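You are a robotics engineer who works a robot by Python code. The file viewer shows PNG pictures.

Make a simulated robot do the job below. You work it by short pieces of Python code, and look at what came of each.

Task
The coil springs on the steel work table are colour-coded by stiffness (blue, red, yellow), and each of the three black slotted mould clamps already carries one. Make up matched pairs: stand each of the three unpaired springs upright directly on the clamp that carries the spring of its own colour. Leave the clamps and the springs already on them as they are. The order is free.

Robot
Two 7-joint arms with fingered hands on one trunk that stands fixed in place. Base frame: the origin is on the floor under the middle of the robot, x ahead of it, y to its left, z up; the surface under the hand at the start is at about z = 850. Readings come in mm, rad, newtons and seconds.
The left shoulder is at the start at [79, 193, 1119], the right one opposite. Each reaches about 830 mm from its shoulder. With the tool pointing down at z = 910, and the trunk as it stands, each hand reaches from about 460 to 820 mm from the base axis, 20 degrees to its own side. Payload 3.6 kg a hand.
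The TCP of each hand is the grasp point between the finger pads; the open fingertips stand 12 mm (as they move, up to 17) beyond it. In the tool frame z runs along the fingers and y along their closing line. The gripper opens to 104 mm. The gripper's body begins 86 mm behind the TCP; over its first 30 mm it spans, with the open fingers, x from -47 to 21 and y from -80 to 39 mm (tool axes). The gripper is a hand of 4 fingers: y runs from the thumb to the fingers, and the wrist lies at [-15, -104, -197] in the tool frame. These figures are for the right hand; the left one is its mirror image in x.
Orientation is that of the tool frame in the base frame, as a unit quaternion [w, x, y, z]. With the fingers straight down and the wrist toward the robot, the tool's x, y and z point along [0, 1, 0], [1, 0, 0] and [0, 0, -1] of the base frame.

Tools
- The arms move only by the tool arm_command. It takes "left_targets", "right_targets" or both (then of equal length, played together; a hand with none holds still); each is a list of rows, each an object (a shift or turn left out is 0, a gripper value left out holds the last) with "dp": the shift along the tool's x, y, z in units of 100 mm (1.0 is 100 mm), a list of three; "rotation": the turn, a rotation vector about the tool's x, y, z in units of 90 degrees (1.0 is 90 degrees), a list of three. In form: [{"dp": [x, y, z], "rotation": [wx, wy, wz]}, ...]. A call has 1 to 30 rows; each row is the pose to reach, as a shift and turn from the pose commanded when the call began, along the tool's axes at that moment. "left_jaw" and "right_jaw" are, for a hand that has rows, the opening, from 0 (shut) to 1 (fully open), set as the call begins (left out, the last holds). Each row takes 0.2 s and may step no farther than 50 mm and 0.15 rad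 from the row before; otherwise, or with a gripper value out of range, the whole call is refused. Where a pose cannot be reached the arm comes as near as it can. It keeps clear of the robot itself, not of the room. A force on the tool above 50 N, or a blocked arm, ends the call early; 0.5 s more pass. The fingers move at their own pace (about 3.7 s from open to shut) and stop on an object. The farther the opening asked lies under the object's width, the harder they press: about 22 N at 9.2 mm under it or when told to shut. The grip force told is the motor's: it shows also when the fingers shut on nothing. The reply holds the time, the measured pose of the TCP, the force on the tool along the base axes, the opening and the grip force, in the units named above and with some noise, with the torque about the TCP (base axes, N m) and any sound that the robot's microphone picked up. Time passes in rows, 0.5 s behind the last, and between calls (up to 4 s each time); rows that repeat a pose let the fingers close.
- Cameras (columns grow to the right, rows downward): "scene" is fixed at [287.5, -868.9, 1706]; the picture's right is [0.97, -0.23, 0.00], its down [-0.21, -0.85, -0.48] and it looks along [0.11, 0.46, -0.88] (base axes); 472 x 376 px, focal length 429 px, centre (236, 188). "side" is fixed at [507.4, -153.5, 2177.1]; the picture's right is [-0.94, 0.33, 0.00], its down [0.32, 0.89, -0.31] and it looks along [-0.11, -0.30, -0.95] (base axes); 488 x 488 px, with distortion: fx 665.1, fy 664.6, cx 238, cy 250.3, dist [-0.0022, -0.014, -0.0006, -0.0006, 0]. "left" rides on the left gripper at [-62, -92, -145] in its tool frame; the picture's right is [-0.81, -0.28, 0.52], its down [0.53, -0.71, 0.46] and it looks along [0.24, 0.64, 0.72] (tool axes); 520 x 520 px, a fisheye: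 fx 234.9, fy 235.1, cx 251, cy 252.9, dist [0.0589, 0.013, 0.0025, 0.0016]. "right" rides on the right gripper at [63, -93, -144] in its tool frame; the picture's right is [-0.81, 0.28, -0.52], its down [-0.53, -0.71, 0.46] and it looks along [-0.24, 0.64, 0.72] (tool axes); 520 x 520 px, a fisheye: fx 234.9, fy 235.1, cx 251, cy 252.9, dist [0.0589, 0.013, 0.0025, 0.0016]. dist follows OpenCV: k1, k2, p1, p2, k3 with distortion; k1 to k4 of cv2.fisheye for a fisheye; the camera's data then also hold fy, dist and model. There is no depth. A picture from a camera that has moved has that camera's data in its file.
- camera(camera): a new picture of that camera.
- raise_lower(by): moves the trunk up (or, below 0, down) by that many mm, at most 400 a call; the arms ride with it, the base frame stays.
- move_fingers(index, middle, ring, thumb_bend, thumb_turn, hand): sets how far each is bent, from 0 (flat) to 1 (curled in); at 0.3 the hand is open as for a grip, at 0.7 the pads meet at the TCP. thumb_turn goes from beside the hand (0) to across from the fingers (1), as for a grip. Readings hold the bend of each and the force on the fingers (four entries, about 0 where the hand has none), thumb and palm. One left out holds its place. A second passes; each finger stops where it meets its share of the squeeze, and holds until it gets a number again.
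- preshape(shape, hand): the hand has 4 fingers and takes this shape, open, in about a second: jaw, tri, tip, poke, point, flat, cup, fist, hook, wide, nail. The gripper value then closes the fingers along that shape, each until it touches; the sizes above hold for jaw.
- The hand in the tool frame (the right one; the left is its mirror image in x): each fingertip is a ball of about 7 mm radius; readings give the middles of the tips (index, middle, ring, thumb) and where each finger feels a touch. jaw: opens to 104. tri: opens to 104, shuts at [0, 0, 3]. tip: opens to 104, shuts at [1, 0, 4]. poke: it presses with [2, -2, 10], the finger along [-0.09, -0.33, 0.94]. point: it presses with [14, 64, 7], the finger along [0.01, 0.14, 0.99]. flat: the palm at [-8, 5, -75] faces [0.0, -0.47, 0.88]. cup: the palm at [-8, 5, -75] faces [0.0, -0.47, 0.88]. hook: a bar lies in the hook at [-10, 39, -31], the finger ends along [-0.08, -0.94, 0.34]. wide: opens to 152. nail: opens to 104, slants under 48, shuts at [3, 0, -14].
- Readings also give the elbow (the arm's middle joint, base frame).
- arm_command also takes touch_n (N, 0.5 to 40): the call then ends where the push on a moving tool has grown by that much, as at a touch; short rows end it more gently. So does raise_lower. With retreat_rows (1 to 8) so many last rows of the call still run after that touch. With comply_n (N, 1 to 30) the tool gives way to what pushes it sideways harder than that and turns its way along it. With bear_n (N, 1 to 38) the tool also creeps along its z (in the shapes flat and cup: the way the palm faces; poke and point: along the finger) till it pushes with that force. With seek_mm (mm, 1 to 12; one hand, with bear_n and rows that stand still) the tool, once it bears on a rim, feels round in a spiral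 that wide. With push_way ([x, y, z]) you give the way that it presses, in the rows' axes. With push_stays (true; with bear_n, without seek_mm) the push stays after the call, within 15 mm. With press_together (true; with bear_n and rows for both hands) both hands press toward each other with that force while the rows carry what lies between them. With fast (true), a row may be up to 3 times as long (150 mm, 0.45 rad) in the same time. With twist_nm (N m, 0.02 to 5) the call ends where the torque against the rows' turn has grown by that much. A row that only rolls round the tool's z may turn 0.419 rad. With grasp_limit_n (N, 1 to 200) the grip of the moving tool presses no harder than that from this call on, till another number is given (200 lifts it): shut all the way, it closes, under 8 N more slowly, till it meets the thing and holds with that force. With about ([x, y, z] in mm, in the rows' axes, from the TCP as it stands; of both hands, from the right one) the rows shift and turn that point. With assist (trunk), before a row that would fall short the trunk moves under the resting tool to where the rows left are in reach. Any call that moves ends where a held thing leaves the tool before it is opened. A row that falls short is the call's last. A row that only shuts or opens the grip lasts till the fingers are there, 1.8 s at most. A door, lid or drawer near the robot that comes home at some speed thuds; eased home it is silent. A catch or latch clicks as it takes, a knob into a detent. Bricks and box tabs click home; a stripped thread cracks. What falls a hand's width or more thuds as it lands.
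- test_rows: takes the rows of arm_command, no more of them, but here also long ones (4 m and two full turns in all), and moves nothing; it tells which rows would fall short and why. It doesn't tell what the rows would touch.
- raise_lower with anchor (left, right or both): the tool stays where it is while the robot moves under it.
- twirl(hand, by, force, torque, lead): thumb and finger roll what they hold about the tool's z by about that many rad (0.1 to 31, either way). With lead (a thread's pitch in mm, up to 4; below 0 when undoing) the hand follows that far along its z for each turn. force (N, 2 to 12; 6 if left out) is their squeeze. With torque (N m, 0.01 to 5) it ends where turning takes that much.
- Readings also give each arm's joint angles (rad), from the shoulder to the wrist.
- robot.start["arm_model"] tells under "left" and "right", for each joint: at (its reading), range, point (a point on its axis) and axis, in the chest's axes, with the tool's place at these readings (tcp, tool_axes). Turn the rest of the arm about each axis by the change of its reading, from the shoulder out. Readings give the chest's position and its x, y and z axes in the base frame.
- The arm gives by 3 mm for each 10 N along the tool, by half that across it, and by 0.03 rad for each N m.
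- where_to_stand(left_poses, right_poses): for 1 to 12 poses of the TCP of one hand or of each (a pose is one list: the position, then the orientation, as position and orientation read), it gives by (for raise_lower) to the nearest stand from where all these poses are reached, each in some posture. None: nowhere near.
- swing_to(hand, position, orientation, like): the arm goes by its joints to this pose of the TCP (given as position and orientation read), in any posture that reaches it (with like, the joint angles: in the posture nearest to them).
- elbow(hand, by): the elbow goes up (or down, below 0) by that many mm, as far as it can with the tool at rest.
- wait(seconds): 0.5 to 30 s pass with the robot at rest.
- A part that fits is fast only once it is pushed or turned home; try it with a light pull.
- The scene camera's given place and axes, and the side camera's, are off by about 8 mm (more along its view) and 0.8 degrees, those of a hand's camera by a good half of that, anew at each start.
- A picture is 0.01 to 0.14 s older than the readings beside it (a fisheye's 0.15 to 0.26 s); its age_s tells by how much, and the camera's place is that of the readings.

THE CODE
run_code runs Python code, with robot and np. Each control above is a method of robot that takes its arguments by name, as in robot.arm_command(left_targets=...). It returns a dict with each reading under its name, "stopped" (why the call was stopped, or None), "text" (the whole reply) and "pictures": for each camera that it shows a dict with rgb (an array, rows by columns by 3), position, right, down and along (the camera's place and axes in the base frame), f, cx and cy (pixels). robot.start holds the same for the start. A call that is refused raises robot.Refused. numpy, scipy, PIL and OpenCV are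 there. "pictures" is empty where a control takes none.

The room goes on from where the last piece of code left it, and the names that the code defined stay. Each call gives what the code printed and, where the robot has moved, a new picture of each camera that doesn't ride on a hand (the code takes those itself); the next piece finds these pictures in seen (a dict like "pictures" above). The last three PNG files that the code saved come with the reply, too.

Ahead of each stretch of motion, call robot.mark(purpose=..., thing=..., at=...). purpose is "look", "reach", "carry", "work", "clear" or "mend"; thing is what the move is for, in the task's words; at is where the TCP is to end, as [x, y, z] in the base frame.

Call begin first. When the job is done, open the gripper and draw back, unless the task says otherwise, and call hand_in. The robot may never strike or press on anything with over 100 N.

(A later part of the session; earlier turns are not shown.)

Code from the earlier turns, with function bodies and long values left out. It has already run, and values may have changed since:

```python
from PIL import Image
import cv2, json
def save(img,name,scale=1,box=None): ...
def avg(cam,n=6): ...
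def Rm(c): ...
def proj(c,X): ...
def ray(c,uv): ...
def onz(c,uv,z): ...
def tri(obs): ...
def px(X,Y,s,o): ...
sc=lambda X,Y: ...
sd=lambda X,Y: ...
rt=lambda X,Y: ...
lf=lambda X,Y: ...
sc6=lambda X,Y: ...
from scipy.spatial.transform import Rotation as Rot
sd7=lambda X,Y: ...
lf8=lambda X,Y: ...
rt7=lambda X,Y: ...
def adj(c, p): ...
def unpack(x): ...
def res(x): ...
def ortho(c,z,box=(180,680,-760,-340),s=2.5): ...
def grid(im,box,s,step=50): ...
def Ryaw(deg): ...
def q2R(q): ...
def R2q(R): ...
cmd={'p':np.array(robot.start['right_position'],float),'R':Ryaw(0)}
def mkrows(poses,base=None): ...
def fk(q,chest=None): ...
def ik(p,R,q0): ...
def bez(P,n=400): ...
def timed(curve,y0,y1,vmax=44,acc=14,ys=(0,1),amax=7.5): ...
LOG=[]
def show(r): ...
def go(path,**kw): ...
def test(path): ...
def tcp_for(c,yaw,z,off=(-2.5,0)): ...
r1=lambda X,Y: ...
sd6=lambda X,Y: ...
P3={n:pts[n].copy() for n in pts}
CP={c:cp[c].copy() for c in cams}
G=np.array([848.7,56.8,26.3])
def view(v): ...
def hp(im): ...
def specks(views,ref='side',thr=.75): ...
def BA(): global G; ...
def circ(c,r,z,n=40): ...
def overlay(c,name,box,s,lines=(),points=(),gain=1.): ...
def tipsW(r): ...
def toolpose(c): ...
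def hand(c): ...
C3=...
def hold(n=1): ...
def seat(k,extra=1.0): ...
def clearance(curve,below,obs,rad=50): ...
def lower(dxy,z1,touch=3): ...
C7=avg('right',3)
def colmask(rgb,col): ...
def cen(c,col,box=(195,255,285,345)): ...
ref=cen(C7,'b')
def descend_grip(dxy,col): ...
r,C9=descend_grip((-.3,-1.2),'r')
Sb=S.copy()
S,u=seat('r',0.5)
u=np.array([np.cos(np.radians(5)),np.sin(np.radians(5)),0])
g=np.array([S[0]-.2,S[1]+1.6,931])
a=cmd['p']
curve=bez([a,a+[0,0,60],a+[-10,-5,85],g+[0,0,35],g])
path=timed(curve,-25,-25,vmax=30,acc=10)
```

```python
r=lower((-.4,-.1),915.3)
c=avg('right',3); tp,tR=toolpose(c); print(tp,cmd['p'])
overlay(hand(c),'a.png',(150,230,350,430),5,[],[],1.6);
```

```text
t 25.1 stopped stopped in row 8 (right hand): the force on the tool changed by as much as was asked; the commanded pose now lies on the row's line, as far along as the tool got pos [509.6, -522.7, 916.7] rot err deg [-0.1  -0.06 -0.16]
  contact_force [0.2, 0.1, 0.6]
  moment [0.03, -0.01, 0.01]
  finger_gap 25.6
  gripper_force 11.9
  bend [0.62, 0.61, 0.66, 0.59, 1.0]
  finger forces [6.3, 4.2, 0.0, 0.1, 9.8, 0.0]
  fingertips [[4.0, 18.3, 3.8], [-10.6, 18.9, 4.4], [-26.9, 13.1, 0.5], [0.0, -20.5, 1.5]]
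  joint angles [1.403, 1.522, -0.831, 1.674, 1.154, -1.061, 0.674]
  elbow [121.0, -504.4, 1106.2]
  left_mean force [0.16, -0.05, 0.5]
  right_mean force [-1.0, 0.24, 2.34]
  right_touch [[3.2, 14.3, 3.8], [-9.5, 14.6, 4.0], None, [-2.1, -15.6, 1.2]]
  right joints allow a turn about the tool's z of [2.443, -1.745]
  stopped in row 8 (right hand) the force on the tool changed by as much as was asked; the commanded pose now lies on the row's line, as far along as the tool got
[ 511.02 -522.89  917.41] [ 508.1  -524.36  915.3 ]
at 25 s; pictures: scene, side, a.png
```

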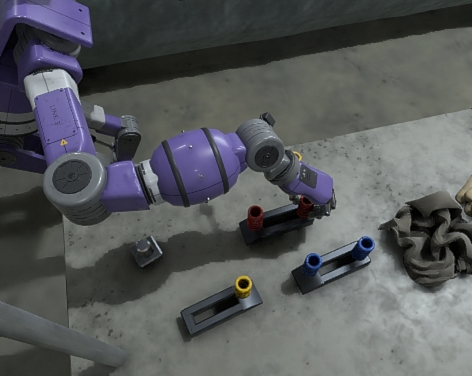

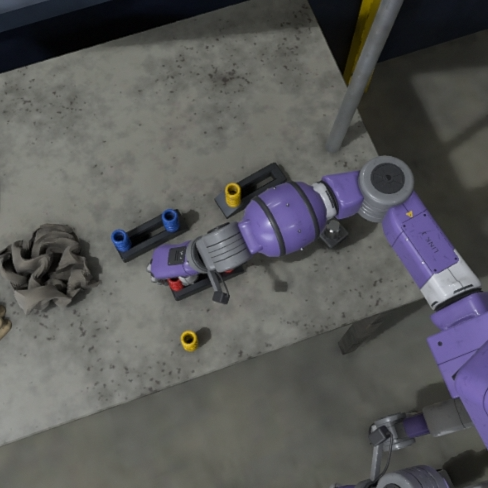

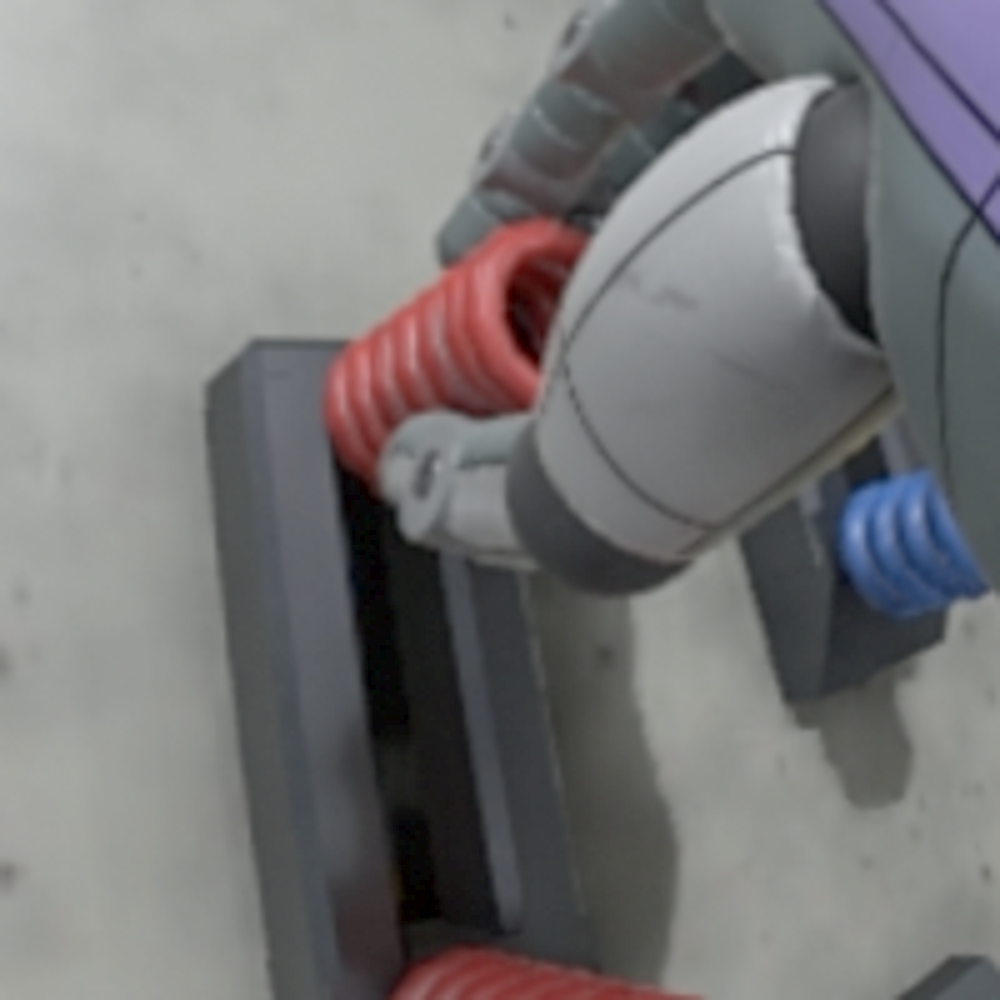

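```python
cmd['p'][2]=916.8; Sr=S.copy()
robot.mark(purpose='clear',thing='red spring on its clamp',at=(cmd['p']+[0,0,50]).tolist())
r=go(hold(1),right_jaw=0.54)
c=avg('right',2); k=cen(c,'r'); print(k,ref)
overlay(hand(c),'c.png',(150,230,350,430),4,[],[],1.6)
if np.linalg.norm(k[:2]-ref[:2])<5 and k[2]>.7*ref[2]:
    g=tcp_for(P3['yl'],-30,935,(-2.8,0))+[-1.5,-1.2,0]; a=cmd['p']
    curve=bez([a,a+[0,0,55],a+[0,0,75],g+[0,0,45],g+[0,0,25],g])
    path=timed(curve,-25,-30,vmax=32,acc=11,ys=(.2,.9))
    if test(path):
        robot.mark(purpose='reach',thing='unpaired yellow spring',at=[float(g[0]),float(g[1]),890.])
        r=go(path)
        C11={k:avg(k,4) for k in ['right','scene','side']}
        tp,tR=toolpose(C11['right']); print(tp,cmd['p'],tR.T@(P3['yl']-tp))
        L=[circ(P3['yl'],15,G[0]),circ(P3['yl'],15,G[0]+G[1]),circ(S,15,S[2]),circ(S,15,S[2]+G[1])]
        overlay(hand(C11['right']),'a.png',(130,230,330,430),5,L,[(t,7) for t in tipsW(r)],1.4)
        overlay(adj(C11['scene'],CP['scene']),'b.png',(230,150,350,270),8,L,[],1.2)
```

```text
t 26.7 stopped None pos [509.7, -522.7, 916.4] rot err deg [-0.1  -0.06 -0.16]
  contact_force [-0.5, 0.7, 0.4]
  moment [-0.01, 0.02, 0.0]
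  finger_gap 55.1
  gripper_force 0.1
  bend [0.49, 0.48, 0.48, 0.5, 1.0]
  finger forces [0.0, 0.0, 0.0, 0.0, 0.0, 0.0]
  fingertips [[5.3, 34.6, 4.1], [-10.2, 35.0, 4.3], [-27.5, 35.8, 0.1], [0.4, -36.2, 3.5]]
  joint angles [1.403, 1.522, -0.833, 1.672, 1.155, -1.061, 0.674]
  elbow [121.0, -504.4, 1106.2]
  left_mean force [-0.09, 0.13, -0.09]
  right_mean force [0.43, -0.07, 0.44]
  right joints allow a turn about the tool's z of [2.443, -1.745]
[ 240.09  302.77 1707.  ] [ 239.1   302.87 1863.  ]
9 every row is in reach
t 29.0 stopped None pos [524.5, -404.9, 935.5] rot err deg [-0.24 -0.27  0.  ]
  contact_force [-0.4, -0.9, 0.0]
  moment [0.01, 0.01, 0.0]
  finger_gap 54.8
  gripper_force 0.1
  bend [0.48, 0.48, 0.48, 0.5, 1.0]
  finger forces [0.1, 0.0, 0.0, 0.0, 0.0, 0.0]
  fingertips [[5.3, 34.6, 4.1], [-10.2, 35.0, 4.3], [-27.5, 35.8, 0.1], [0.4, -36.2, 3.5]]
  joint angles [1.461, 1.314, -0.761, 1.943, 0.915, -1.456, 1.052]
  elbow [169.6, -492.3, 1075.5]
  right joints allow a turn about the tool's z of [2.443, -2.443]
[ 522.52 -404.56  934.92] [ 522.27 -406.75  935.  ] [-3.06  1.43 30.62]
at 29 s; pictures: scene, side, c.png, a.png, b.png
```

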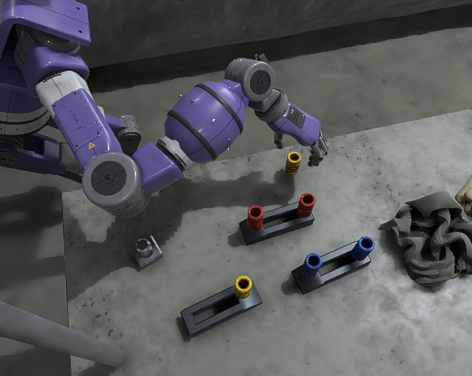

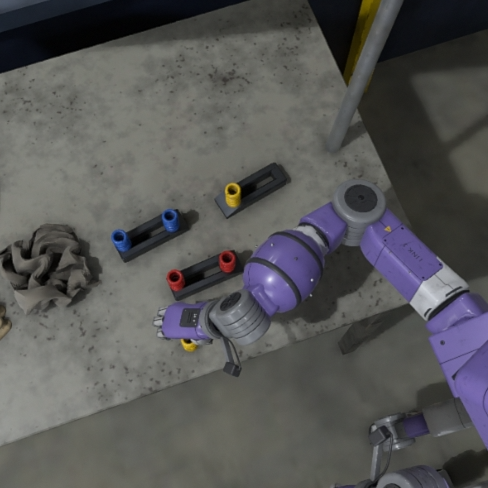

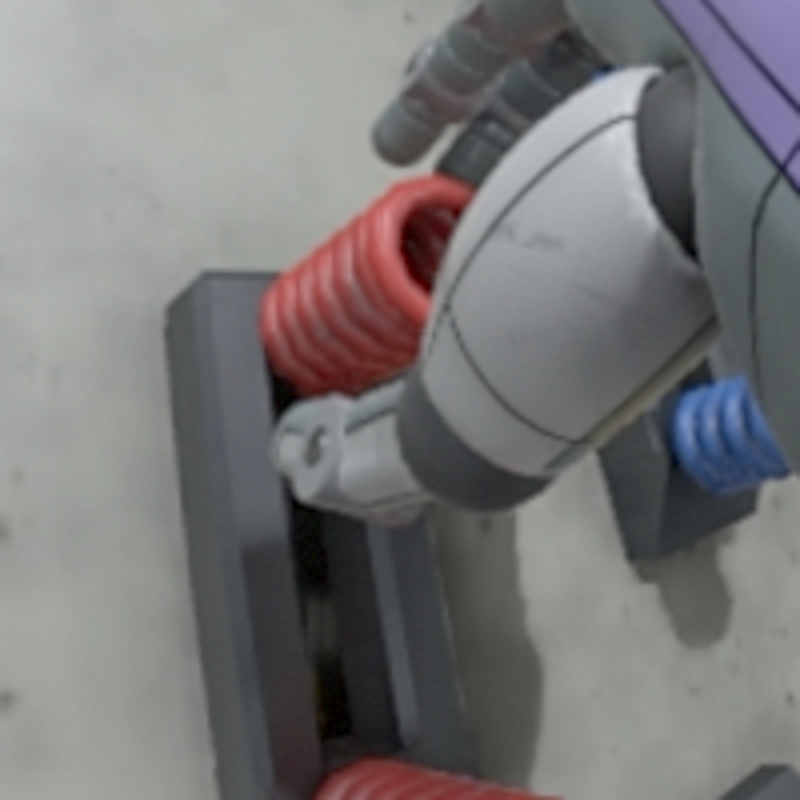

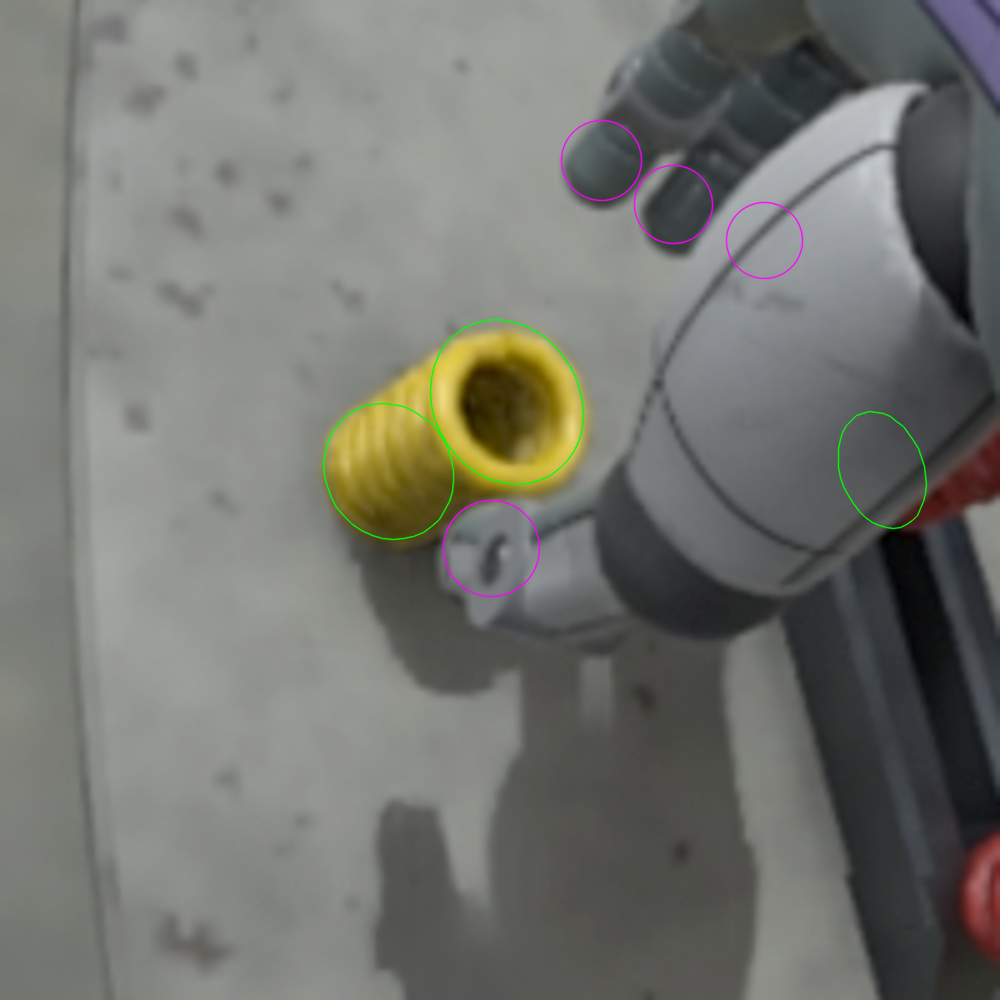

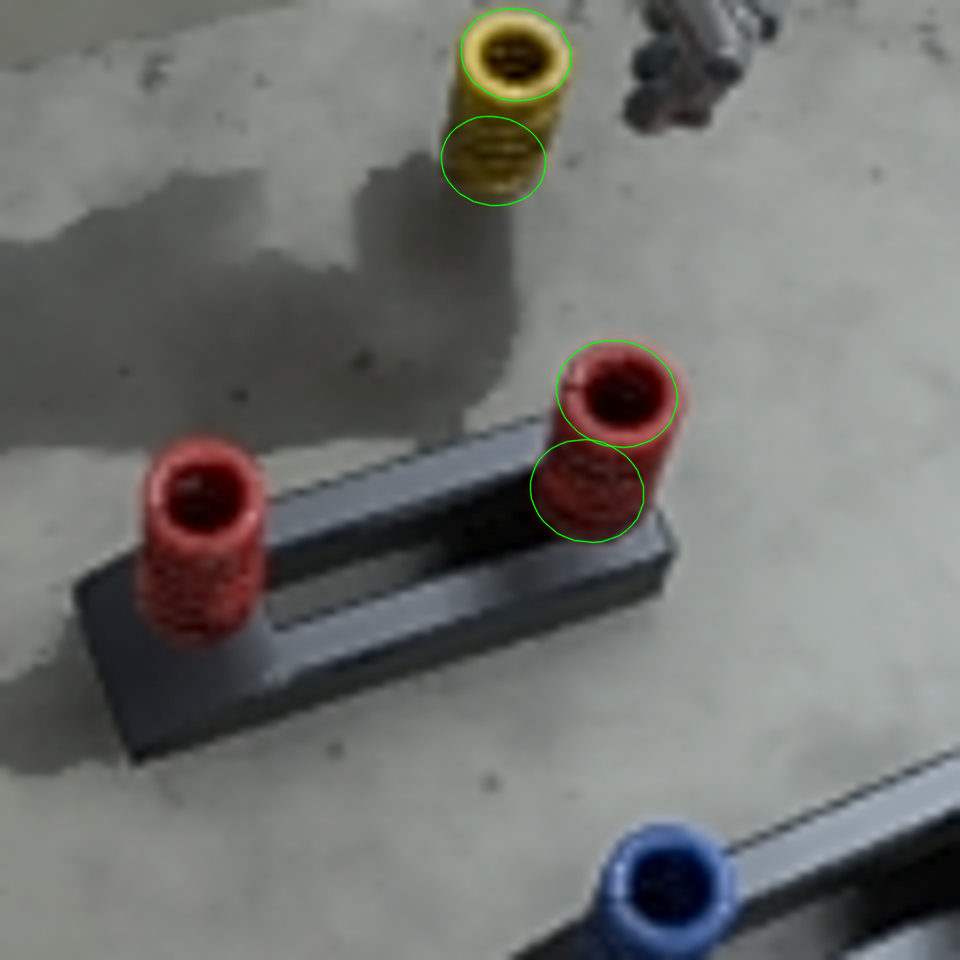

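```python
r,C12=descend_grip((-.6,-.8),'y')
```

```text
t 30.5 stopped None pos [523.7, -405.5, 888.7] rot err deg [-0.24 -0.27  0.  ]
  contact_force [-0.2, -0.2, -0.5]
  moment [0.02, 0.01, -0.03]
  finger_gap 49.7
  gripper_force 0.0
  bend [0.51, 0.5, 0.5, 0.5, 1.0]
  finger forces [0.0, 0.0, 0.0, 0.1, 0.0, 0.1]
  fingertips [[6.1, 32.4, 4.2], [-11.3, 32.7, 4.1], [-26.2, 34.2, -0.1], [0.4, -33.4, 2.2]]
  joint angles [1.398, 1.325, -0.846, 1.936, 0.846, -1.335, 1.119]
  elbow [164.7, -488.9, 1069.7]
  right joints allow a turn about the tool's z of [2.443, -3.316]
centroid [ 238.69  303.32 1767.  ]
t 31.8 stopped None pos [523.7, -405.4, 888.7] rot err deg [-0.24 -0.27  0.  ]
  contact_force [0.0, 0.2, 1.1]
  moment [0.02, -0.04, -0.03]
  finger_gap 24.0
  gripper_force 8.8
  bend [0.63, 0.6, 0.66, 0.6, 1.0]
  finger forces [3.2, 3.9, 0.0, 0.0, 6.3, 0.0]
  fingertips [[6.5, 17.2, 3.7], [-11.4, 19.8, 4.5], [-28.0, 12.4, 0.0], [0.3, -19.9, 2.8]]
  joint angles [1.396, 1.325, -0.845, 1.936, 0.846, -1.335, 1.119]
  elbow [164.7, -488.9, 1069.7]
  left_mean force [-0.31, 0.2, 0.15]
  right_mean force [-0.05, 0.02, 0.24]
  right_touch [[2.9, 13.2, 4.7], [-10.2, 15.3, 4.2], None, [-2.5, -15.3, 3.0]]
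  right joints allow a turn about the tool's z of [2.443, -3.316]
[ 524.45 -404.67  887.47] [ 521.67 -407.55  890.  ]
at 32 s; pictures: scene, side, a.png
```

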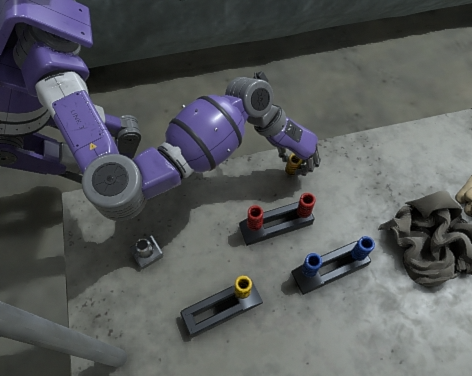

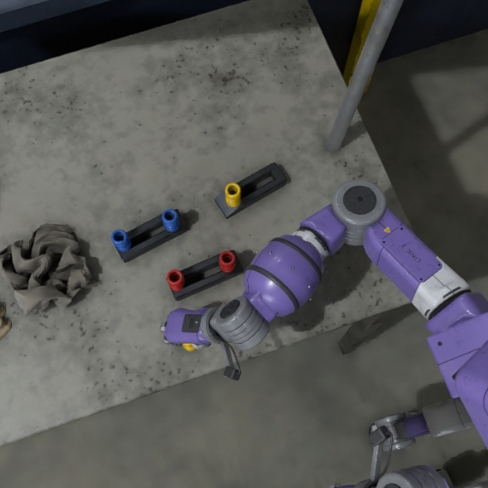

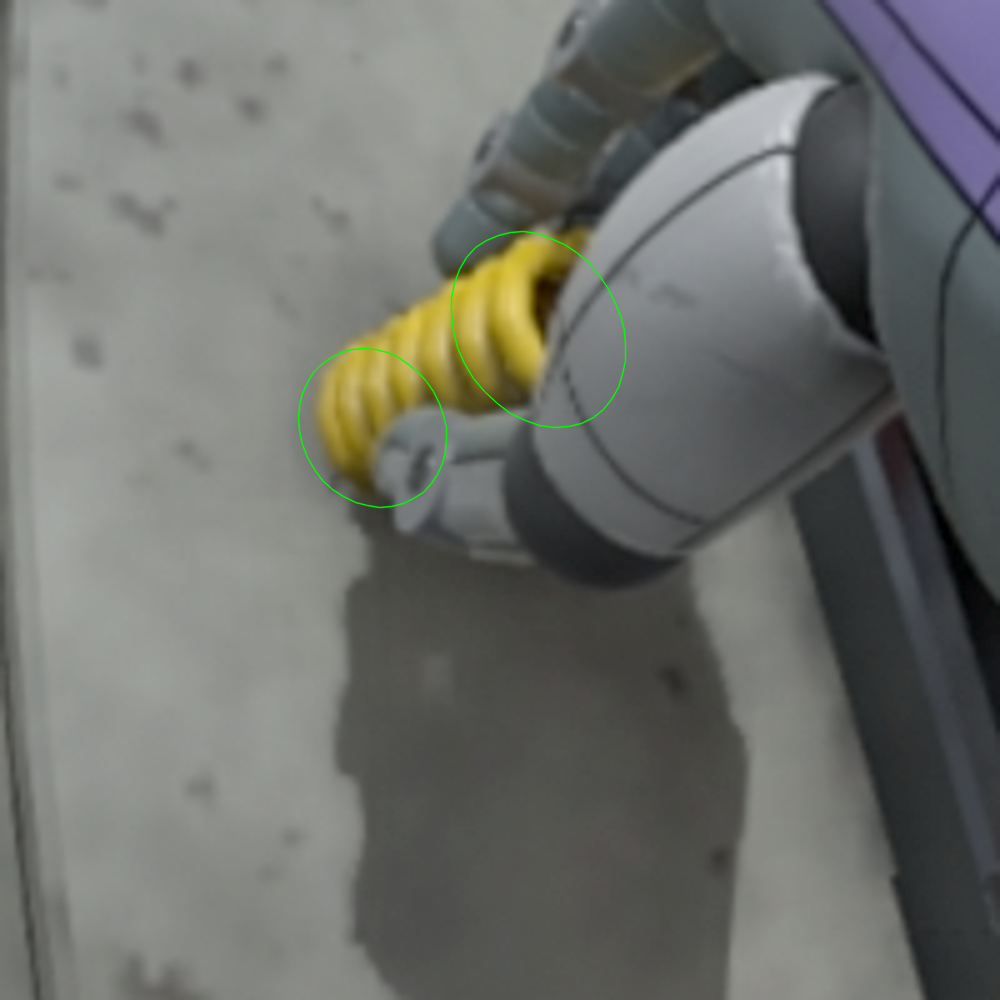

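```python
C13={k:avg(k,5) for k in ['right','scene','side']}
L=[circ(P3['yl'],15,G[0]),circ(P3['yl'],15,G[0]+G[1])]
i1=overlay(hand(C13['right']),None,(190,250,290,350),7,L,[],1.4)
i2=overlay(hand(C9),None,(190,250,290,350),7,[circ(P3['rl'],15,G[0]),circ(P3['rl'],15,G[0]+G[1])],[],1.4)
Image.fromarray(np.hstack([i1,i2])).save('a.png')
i1=overlay(adj(C13['scene'],CP['scene']),None,(270,135,325,190),12,L,[],1.4)
i2=overlay(adj(C13['side'],CP['side']),None,(160,310,215,365),12,L,[],1.4)
Image.fromarray(np.hstack([i1,i2])).save('b.png')
```

```text
at 32 s; pictures: a.png, b.png
```

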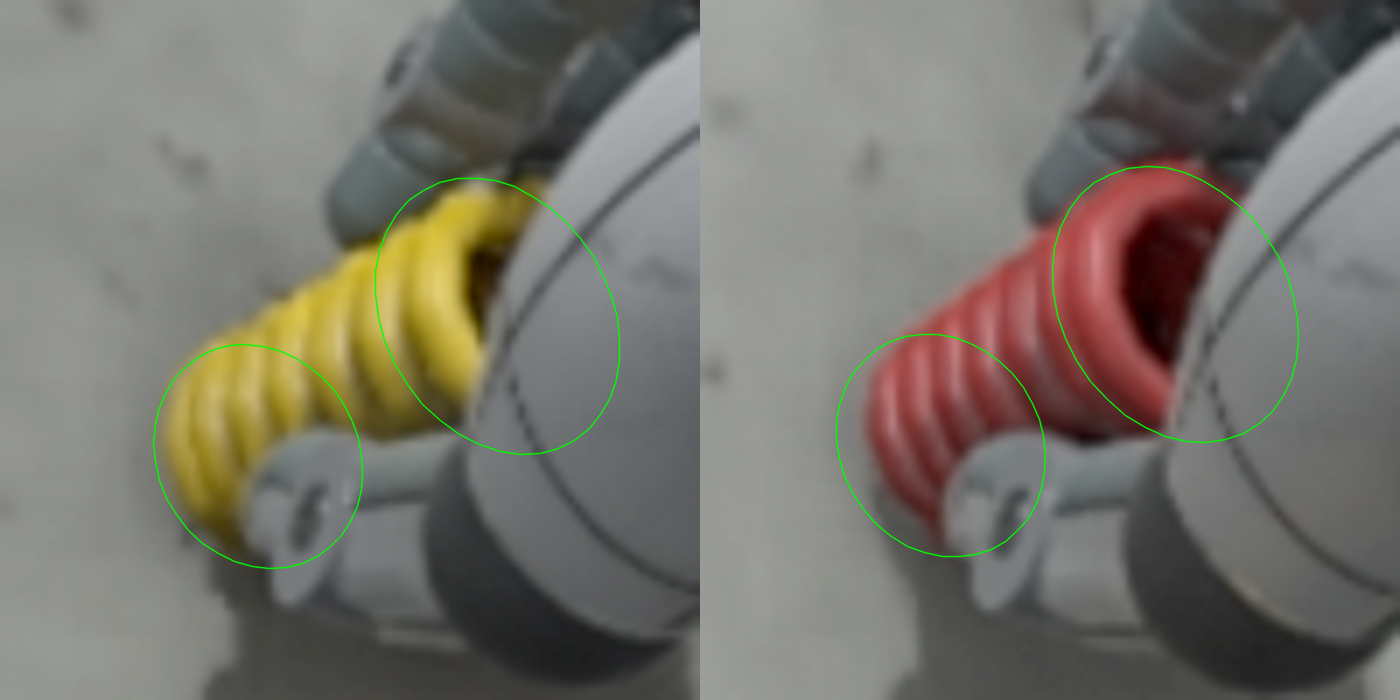

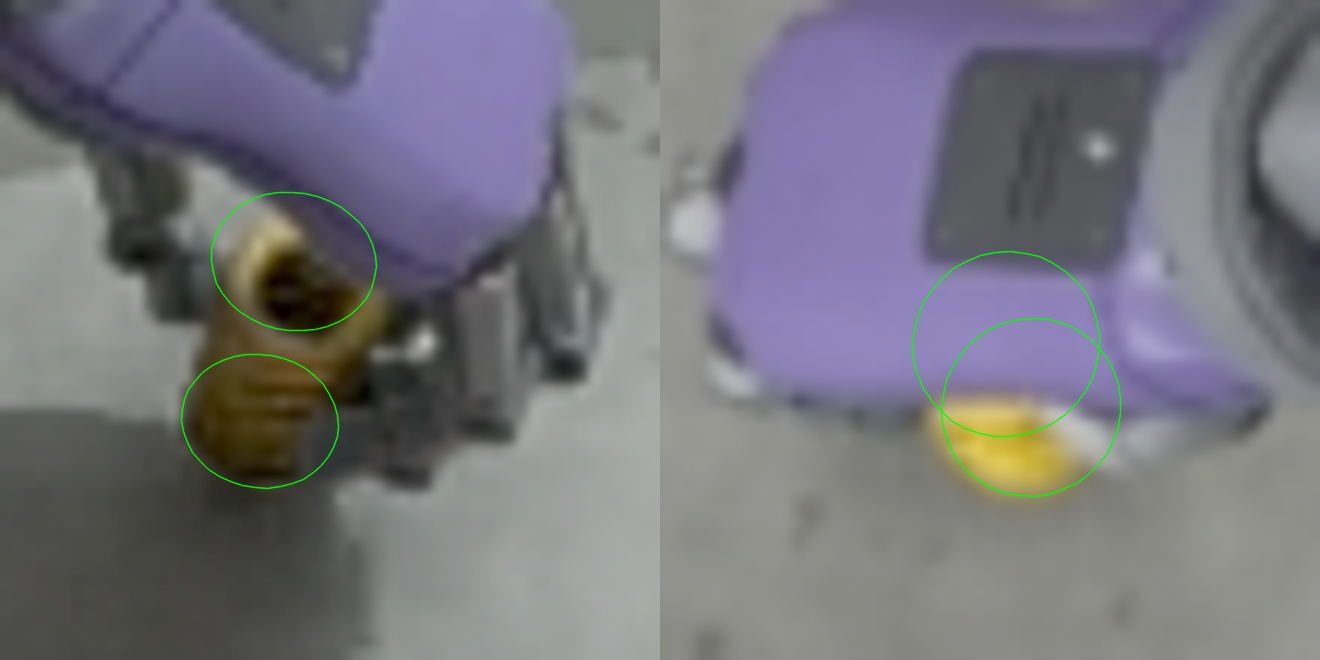

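```python
def Rt(y,t): return Ryaw(y)@Rot.from_rotvec(np.radians([t[0],t[1],0])).as_matrix()
def goP(poses,**kw):
    r=robot.arm_command(right_targets=mkrows(poses),**kw); LOG.append(r)
    cmd['p']=np.array(poses[-1][0],float); cmd['R']=poses[-1][1]; show(r); return r
def testP(poses):
    t=robot.test_rows(right_targets=mkrows(poses))['text'].split('\n')[0]; print(len(poses),t); return t.startswith('every')
S,u=seat('y',0.5); u=-np.array([np.cos(np.radians(12)),np.sin(np.radians(12)),0]); print(S)
tilt=np.array([0,-4.8]); bt=np.array([-2.7,.5,41]); Re=Rt(-72,tilt)
g=S+[0,0,16]-Re@bt+[-1,-1,0]; a=cmd['p']
curve=bez([a,a+[0,0,110],a+[-60,-20,150],g+[45,75,105],g+[0,0,70],g])
P3['r2']=Sr+[0,0,57]
clearance(curve,43,['rc','r2','yc','pin']); print(curve[:,2].max())
path=timed(curve,-30,-72,vmax=38,acc=10,ys=(.2,.92))
poses=[(p,Rt(y,tilt*(y+30)/-42)) for p,y in path]
if testP(poses):
    robot.mark(purpose='carry',thing='unpaired yellow spring',at=[float(g[0]),float(g[1]),916.])
    r=goP(poses); cmd['yaw']=-72
    C14={k:avg(k,4) for k in ['right','scene','side']}
    tp,tR=toolpose(C14['right']); print(tp,cmd['p'])
    cc=tp+tR@bt; print(cc)
    L=[circ(cc,15,cc[2]),circ(cc,15,cc[2]+57),circ(S,15,S[2]),np.array([P3['y_s1']-60*u,P3['y_s1'],P3['y_s2'],P3['y_s2']-60*u])]
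    overlay(hand(C14['right']),'a.png',(120,230,300,400),7,L,[],1.6)
    i1=overlay(adj(C14['scene'],CP['scene']),None,(155,280,235,360),9,L,[],1.4)
    i2=overlay(adj(C14['side'],CP['side']),None,(235,130,315,210),9,L,[],1.4)
    Image.fromarray(np.hstack([i1,i2])).save('b.png')
```

```text
[ 239.83 -690.15  874.42]
{'rc': (15, 35), 'r2': (87, None), 'yc': (62, 24), 'pin': (155, None)}
1018.4174841006627
18 every row is in reach
t 35.7 stopped None pos [246.1, -687.6, 930.6] rot err deg [-0.26 -0.2  -0.14]
  contact_force [0.6, 1.0, -1.2]
  moment [-0.03, -0.01, 0.03]
  finger_gap 22.5
  gripper_force 11.6
  bend [0.63, 0.6, 0.66, 0.6, 1.0]
  finger forces [4.5, 5.1, 0.1, 0.1, 8.9, 0.0]
  fingertips [[6.4, 16.6, 3.7], [-10.4, 18.9, 4.1], [-26.8, 12.4, -0.6], [1.0, -19.3, 2.8]]
  joint angles [1.592, 2.142, -1.323, 1.808, 1.145, -1.04, 1.166]
  elbow [-42.0, -472.2, 1194.8]
  right_touch [[3.3, 11.9, 4.2], [-9.2, 15.0, 3.7], None, [-0.7, -14.5, 3.1]]
  right joints allow a turn about the tool's z of [1.396, -2.269]
[ 244.7  -688.34  931.45] [ 244.49 -688.78  931.05]
[ 239.2  -690.89  890.8 ]
at 36 s; pictures: scene, side, a.png, b.png
```

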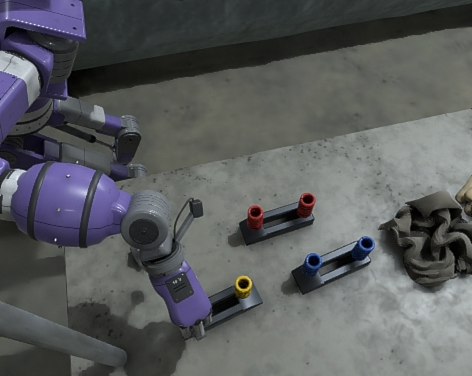

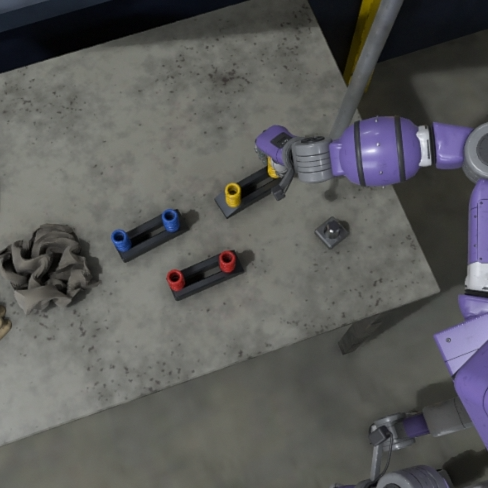

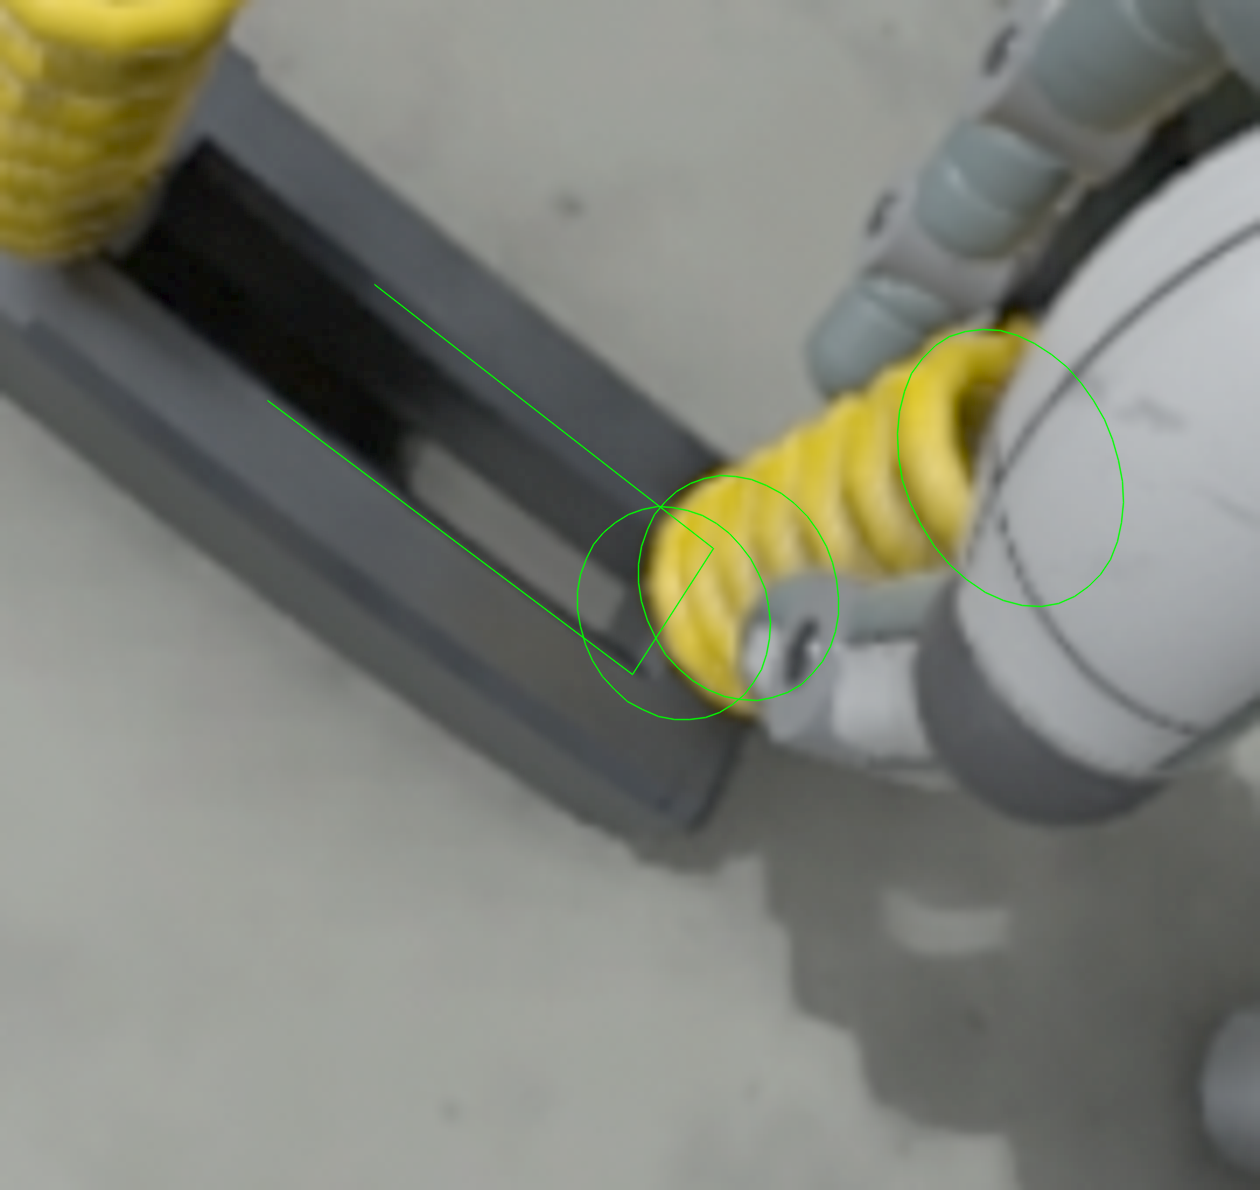

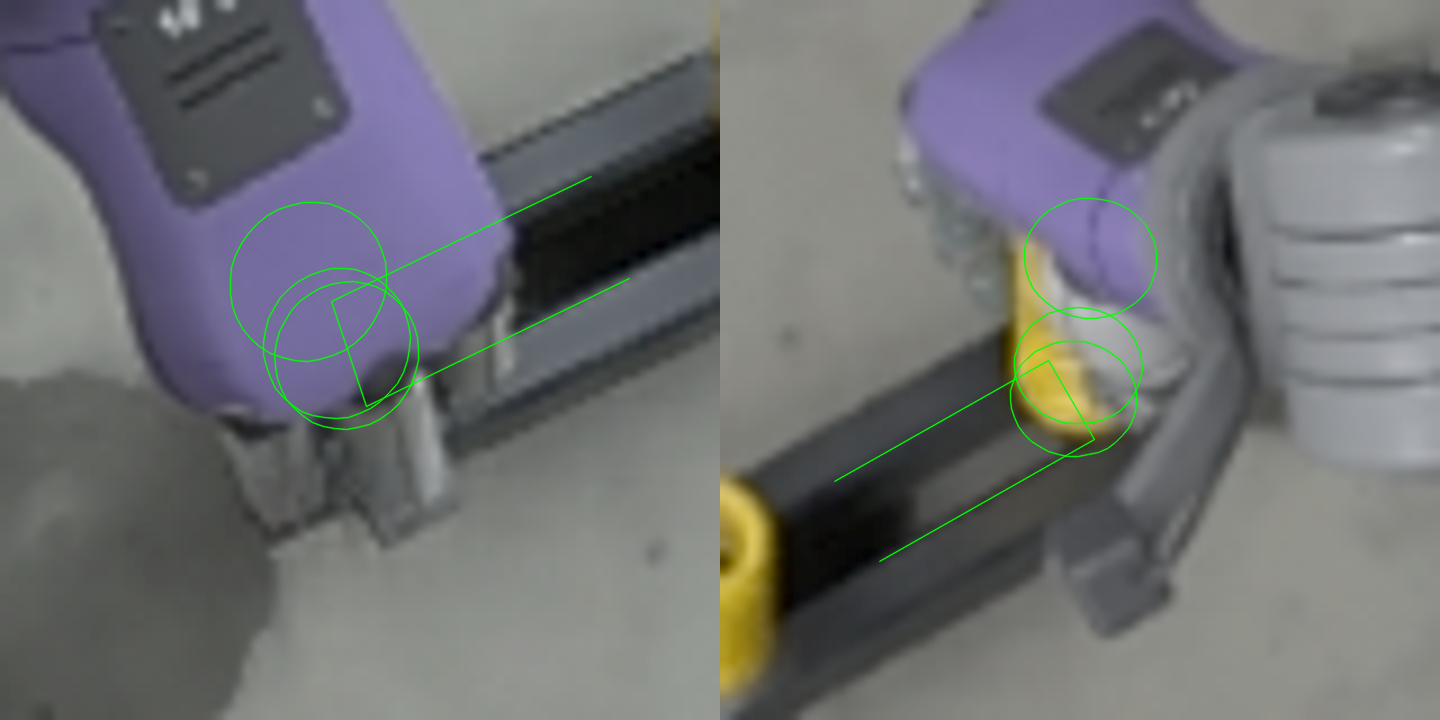

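```python
a=cmd['p'].copy(); Rk=cmd['R']; z1=912.6
fr=[.25,.52,.72,.84,.92,.97,1,1,1]; fx=[.5,.9,1,1,1,1,1,1,1]
r=goP([(np.array([a[0]-1.2*k,a[1]-.7*k,a[2]+(z1-a[2])*f]),Rk) for f,k in zip(fr,fx)],touch_n=3)
c=avg('right',3); tp,tR=toolpose(c); print(tp,cmd['p'],cen(c,'y'))
overlay(hand(c),'a.png',(120,230,300,400),6,[],[],1.6);
```

```text
t 37.5 stopped stopped in row 6 (right hand): the force on the tool changed by as much as was asked; the commanded pose now lies on the row's line, as far along as the tool got pos [244.8, -687.7, 916.3] rot err deg [-0.25 -0.2  -0.02]
  contact_force [0.1, 0.5, 0.2]
  moment [0.0, -0.04, -0.03]
  finger_gap 23.1
  gripper_force 11.5
  bend [0.64, 0.61, 0.66, 0.6, 1.0]
  finger forces [5.0, 5.4, 0.0, 0.0, 9.1, 0.0]
  fingertips [[7.5, 15.1, 4.4], [-10.4, 18.9, 4.1], [-26.8, 12.4, -0.6], [1.0, -19.3, 2.8]]
  joint angles [1.587, 2.128, -1.361, 1.808, 1.117, -1.009, 1.201]
  elbow [-40.2, -470.8, 1196.3]
  right_touch [[3.3, 12.9, 3.4], [-9.9, 13.5, 3.9], None, [-0.8, -15.1, 3.5]]
  right joints allow a turn about the tool's z of [1.396, -2.269]
  stopped in row 6 (right hand) the force on the tool changed by as much as was asked; the commanded pose now lies on the row's line, as far along as the tool got
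[ 245.22 -688.27  915.32] [ 243.29 -689.48  912.6 ] [ 237.82  301.11 1350.  ]
at 37 s; pictures: scene, side, a.png
```

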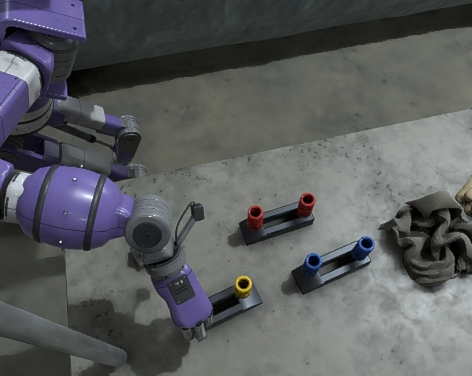

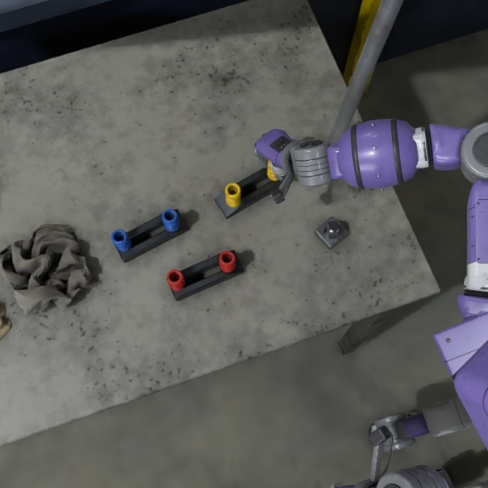

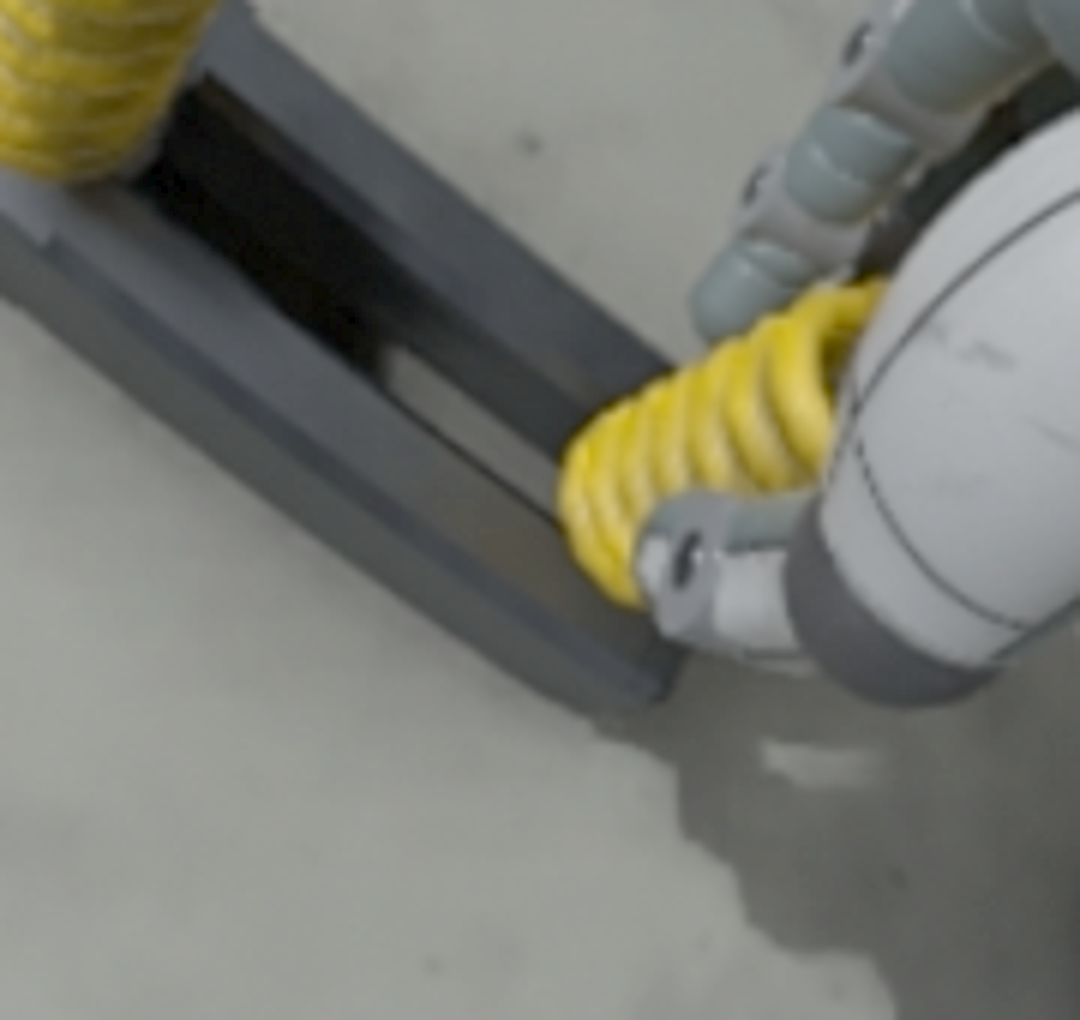

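```python
cmd['p'][2]=915.8
robot.mark(purpose='clear',thing='yellow spring on its clamp',at=[300.,-570.,1080.])
r=goP([(cmd['p'].copy(),cmd['R'])],right_jaw=0.56)
c=avg('right',3); print(cen(c,'y'))
overlay(hand(c),'a.png',(120,230,300,400),6,[],[],1.6);
```

```text
t 39.0 stopped None pos [245.0, -687.8, 916.1] rot err deg [-0.25 -0.2  -0.02]
  contact_force [0.5, -0.1, -0.2]
  moment [0.0, 0.01, 0.0]
  finger_gap 56.4
  gripper_force 0.1
  bend [0.48, 0.47, 0.47, 0.5, 1.0]
  finger forces [0.0, 0.0, 0.0, 0.0, 0.0, 0.0]
  fingertips [[7.1, 36.5, 4.3], [-11.0, 37.0, 4.8], [-28.1, 37.7, 0.7], [-0.2, -37.3, 2.7]]
  joint angles [1.587, 2.128, -1.361, 1.808, 1.117, -1.009, 1.201]
  elbow [-40.5, -472.5, 1195.4]
  left_mean force [-0.2, 0.09, 0.02]
  right_mean force [-0.07, 0.08, 0.36]
  right joints allow a turn about the tool's z of [1.396, -2.269]
[ 237.66  306.74 1772.  ]
at 39 s; pictures: scene, side, a.png
```

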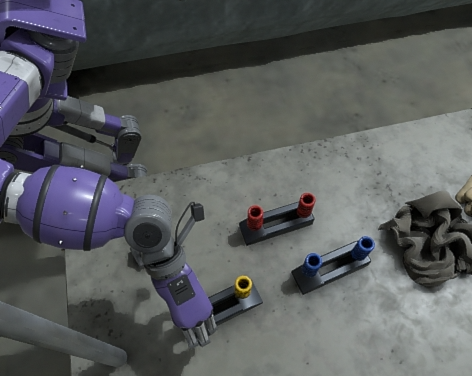

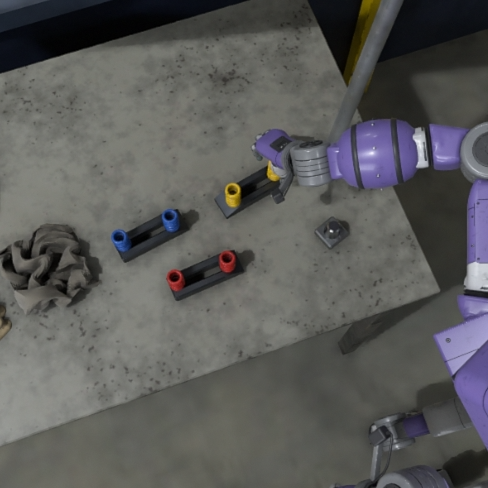

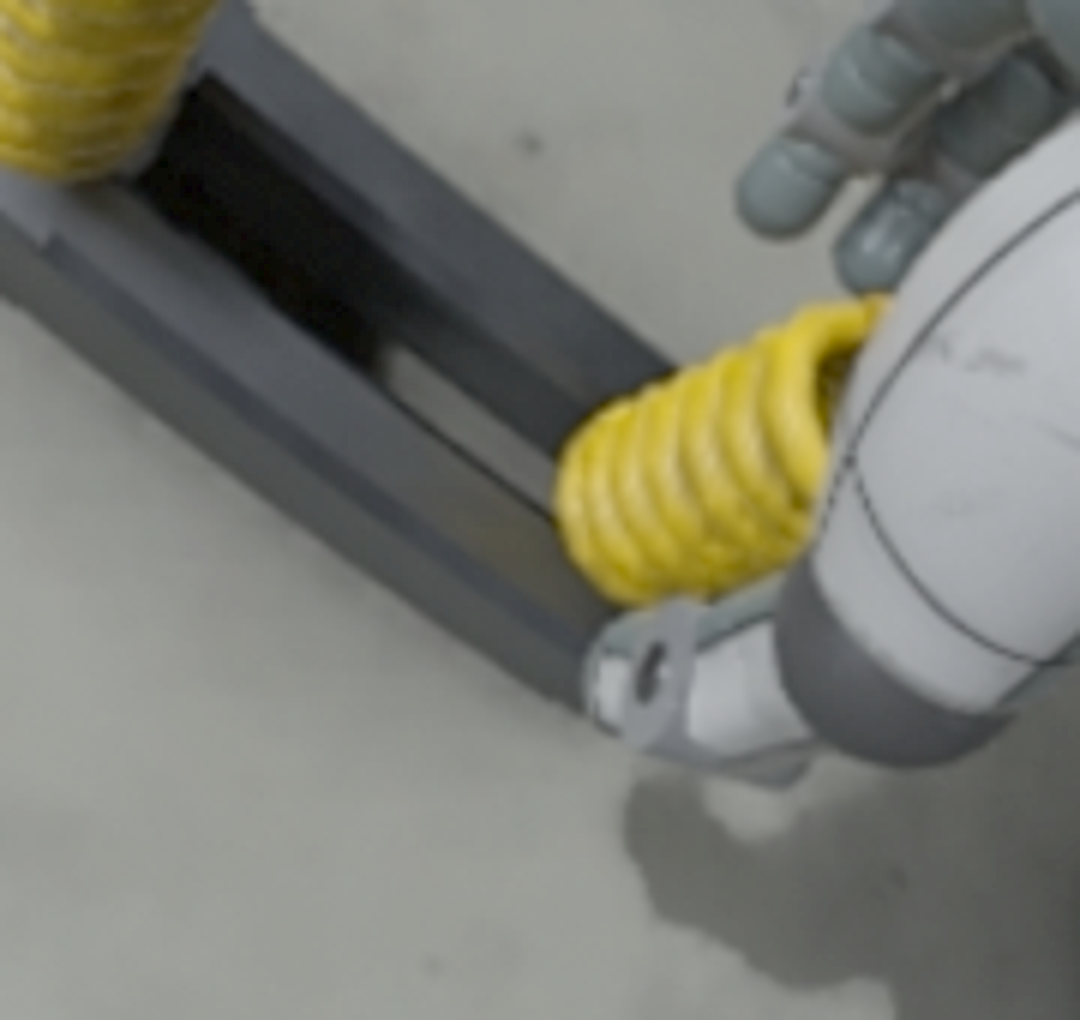

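```python
a=cmd['p']; g=np.array([350.,-520,1110])
curve=bez([a,a+[0,0,80],a+[0,0,140],g])
path=timed(curve,-72,-35,vmax=38,acc=11,ys=(.25,1))
poses=[(p,Rt(y,tilt*(y+35)/-37)) for p,y in path]
if testP(poses):
    robot.mark(purpose='clear',thing='yellow spring on its clamp',at=g.tolist())
    r=goP(poses,right_jaw=1.0)
    C15={k:avg(k,4) for k in ['right','scene','side']}
    L=[]
    for s_ in [Sb,Sr,S,P3['rc'],P3['bc'],P3['yc']]: L+=[circ(s_,15,G.sum())]
    for k in 'rby': L.append(np.array([P3[k+'_s1'],P3[k+'_s2']]))
    overlay(adj(C15['scene'],CP['scene']),'a.png',(165,185,385,345),6,L,[],1.2)
    overlay(adj(C15['side'],CP['side']),'b.png',(100,140,310,310),6,L,[],1.2)
    save(C15['right']['rgb'],'c.png',2)
```

```text
12 every row is in reach
t 41.9 stopped None pos [350.6, -517.3, 1108.4] rot err deg [ 0.05  0.15 -0.23]
  contact_force [-0.1, 0.4, -0.1]
  moment [0.01, 0.02, -0.02]
  finger_gap 97.0
  gripper_force 0.0
  bend [0.3, 0.3, 0.3, 0.35, 0.97]
  finger forces [0.0, 0.0, 0.0, 0.0, 0.0, 0.0]
  fingertips [[6.8, 58.0, 2.7], [-11.0, 58.6, 3.4], [-27.9, 58.8, 0.6], [-0.6, -59.0, 1.3]]
  joint angles [1.532, 2.049, -0.567, 1.967, 1.587, -1.386, 0.71]
  elbow [-12.9, -477.1, 1209.7]
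  right joints allow a turn about the tool's z of [2.793, -1.571]
at 47 s; pictures: scene, side, a.png, b.png, c.png
```

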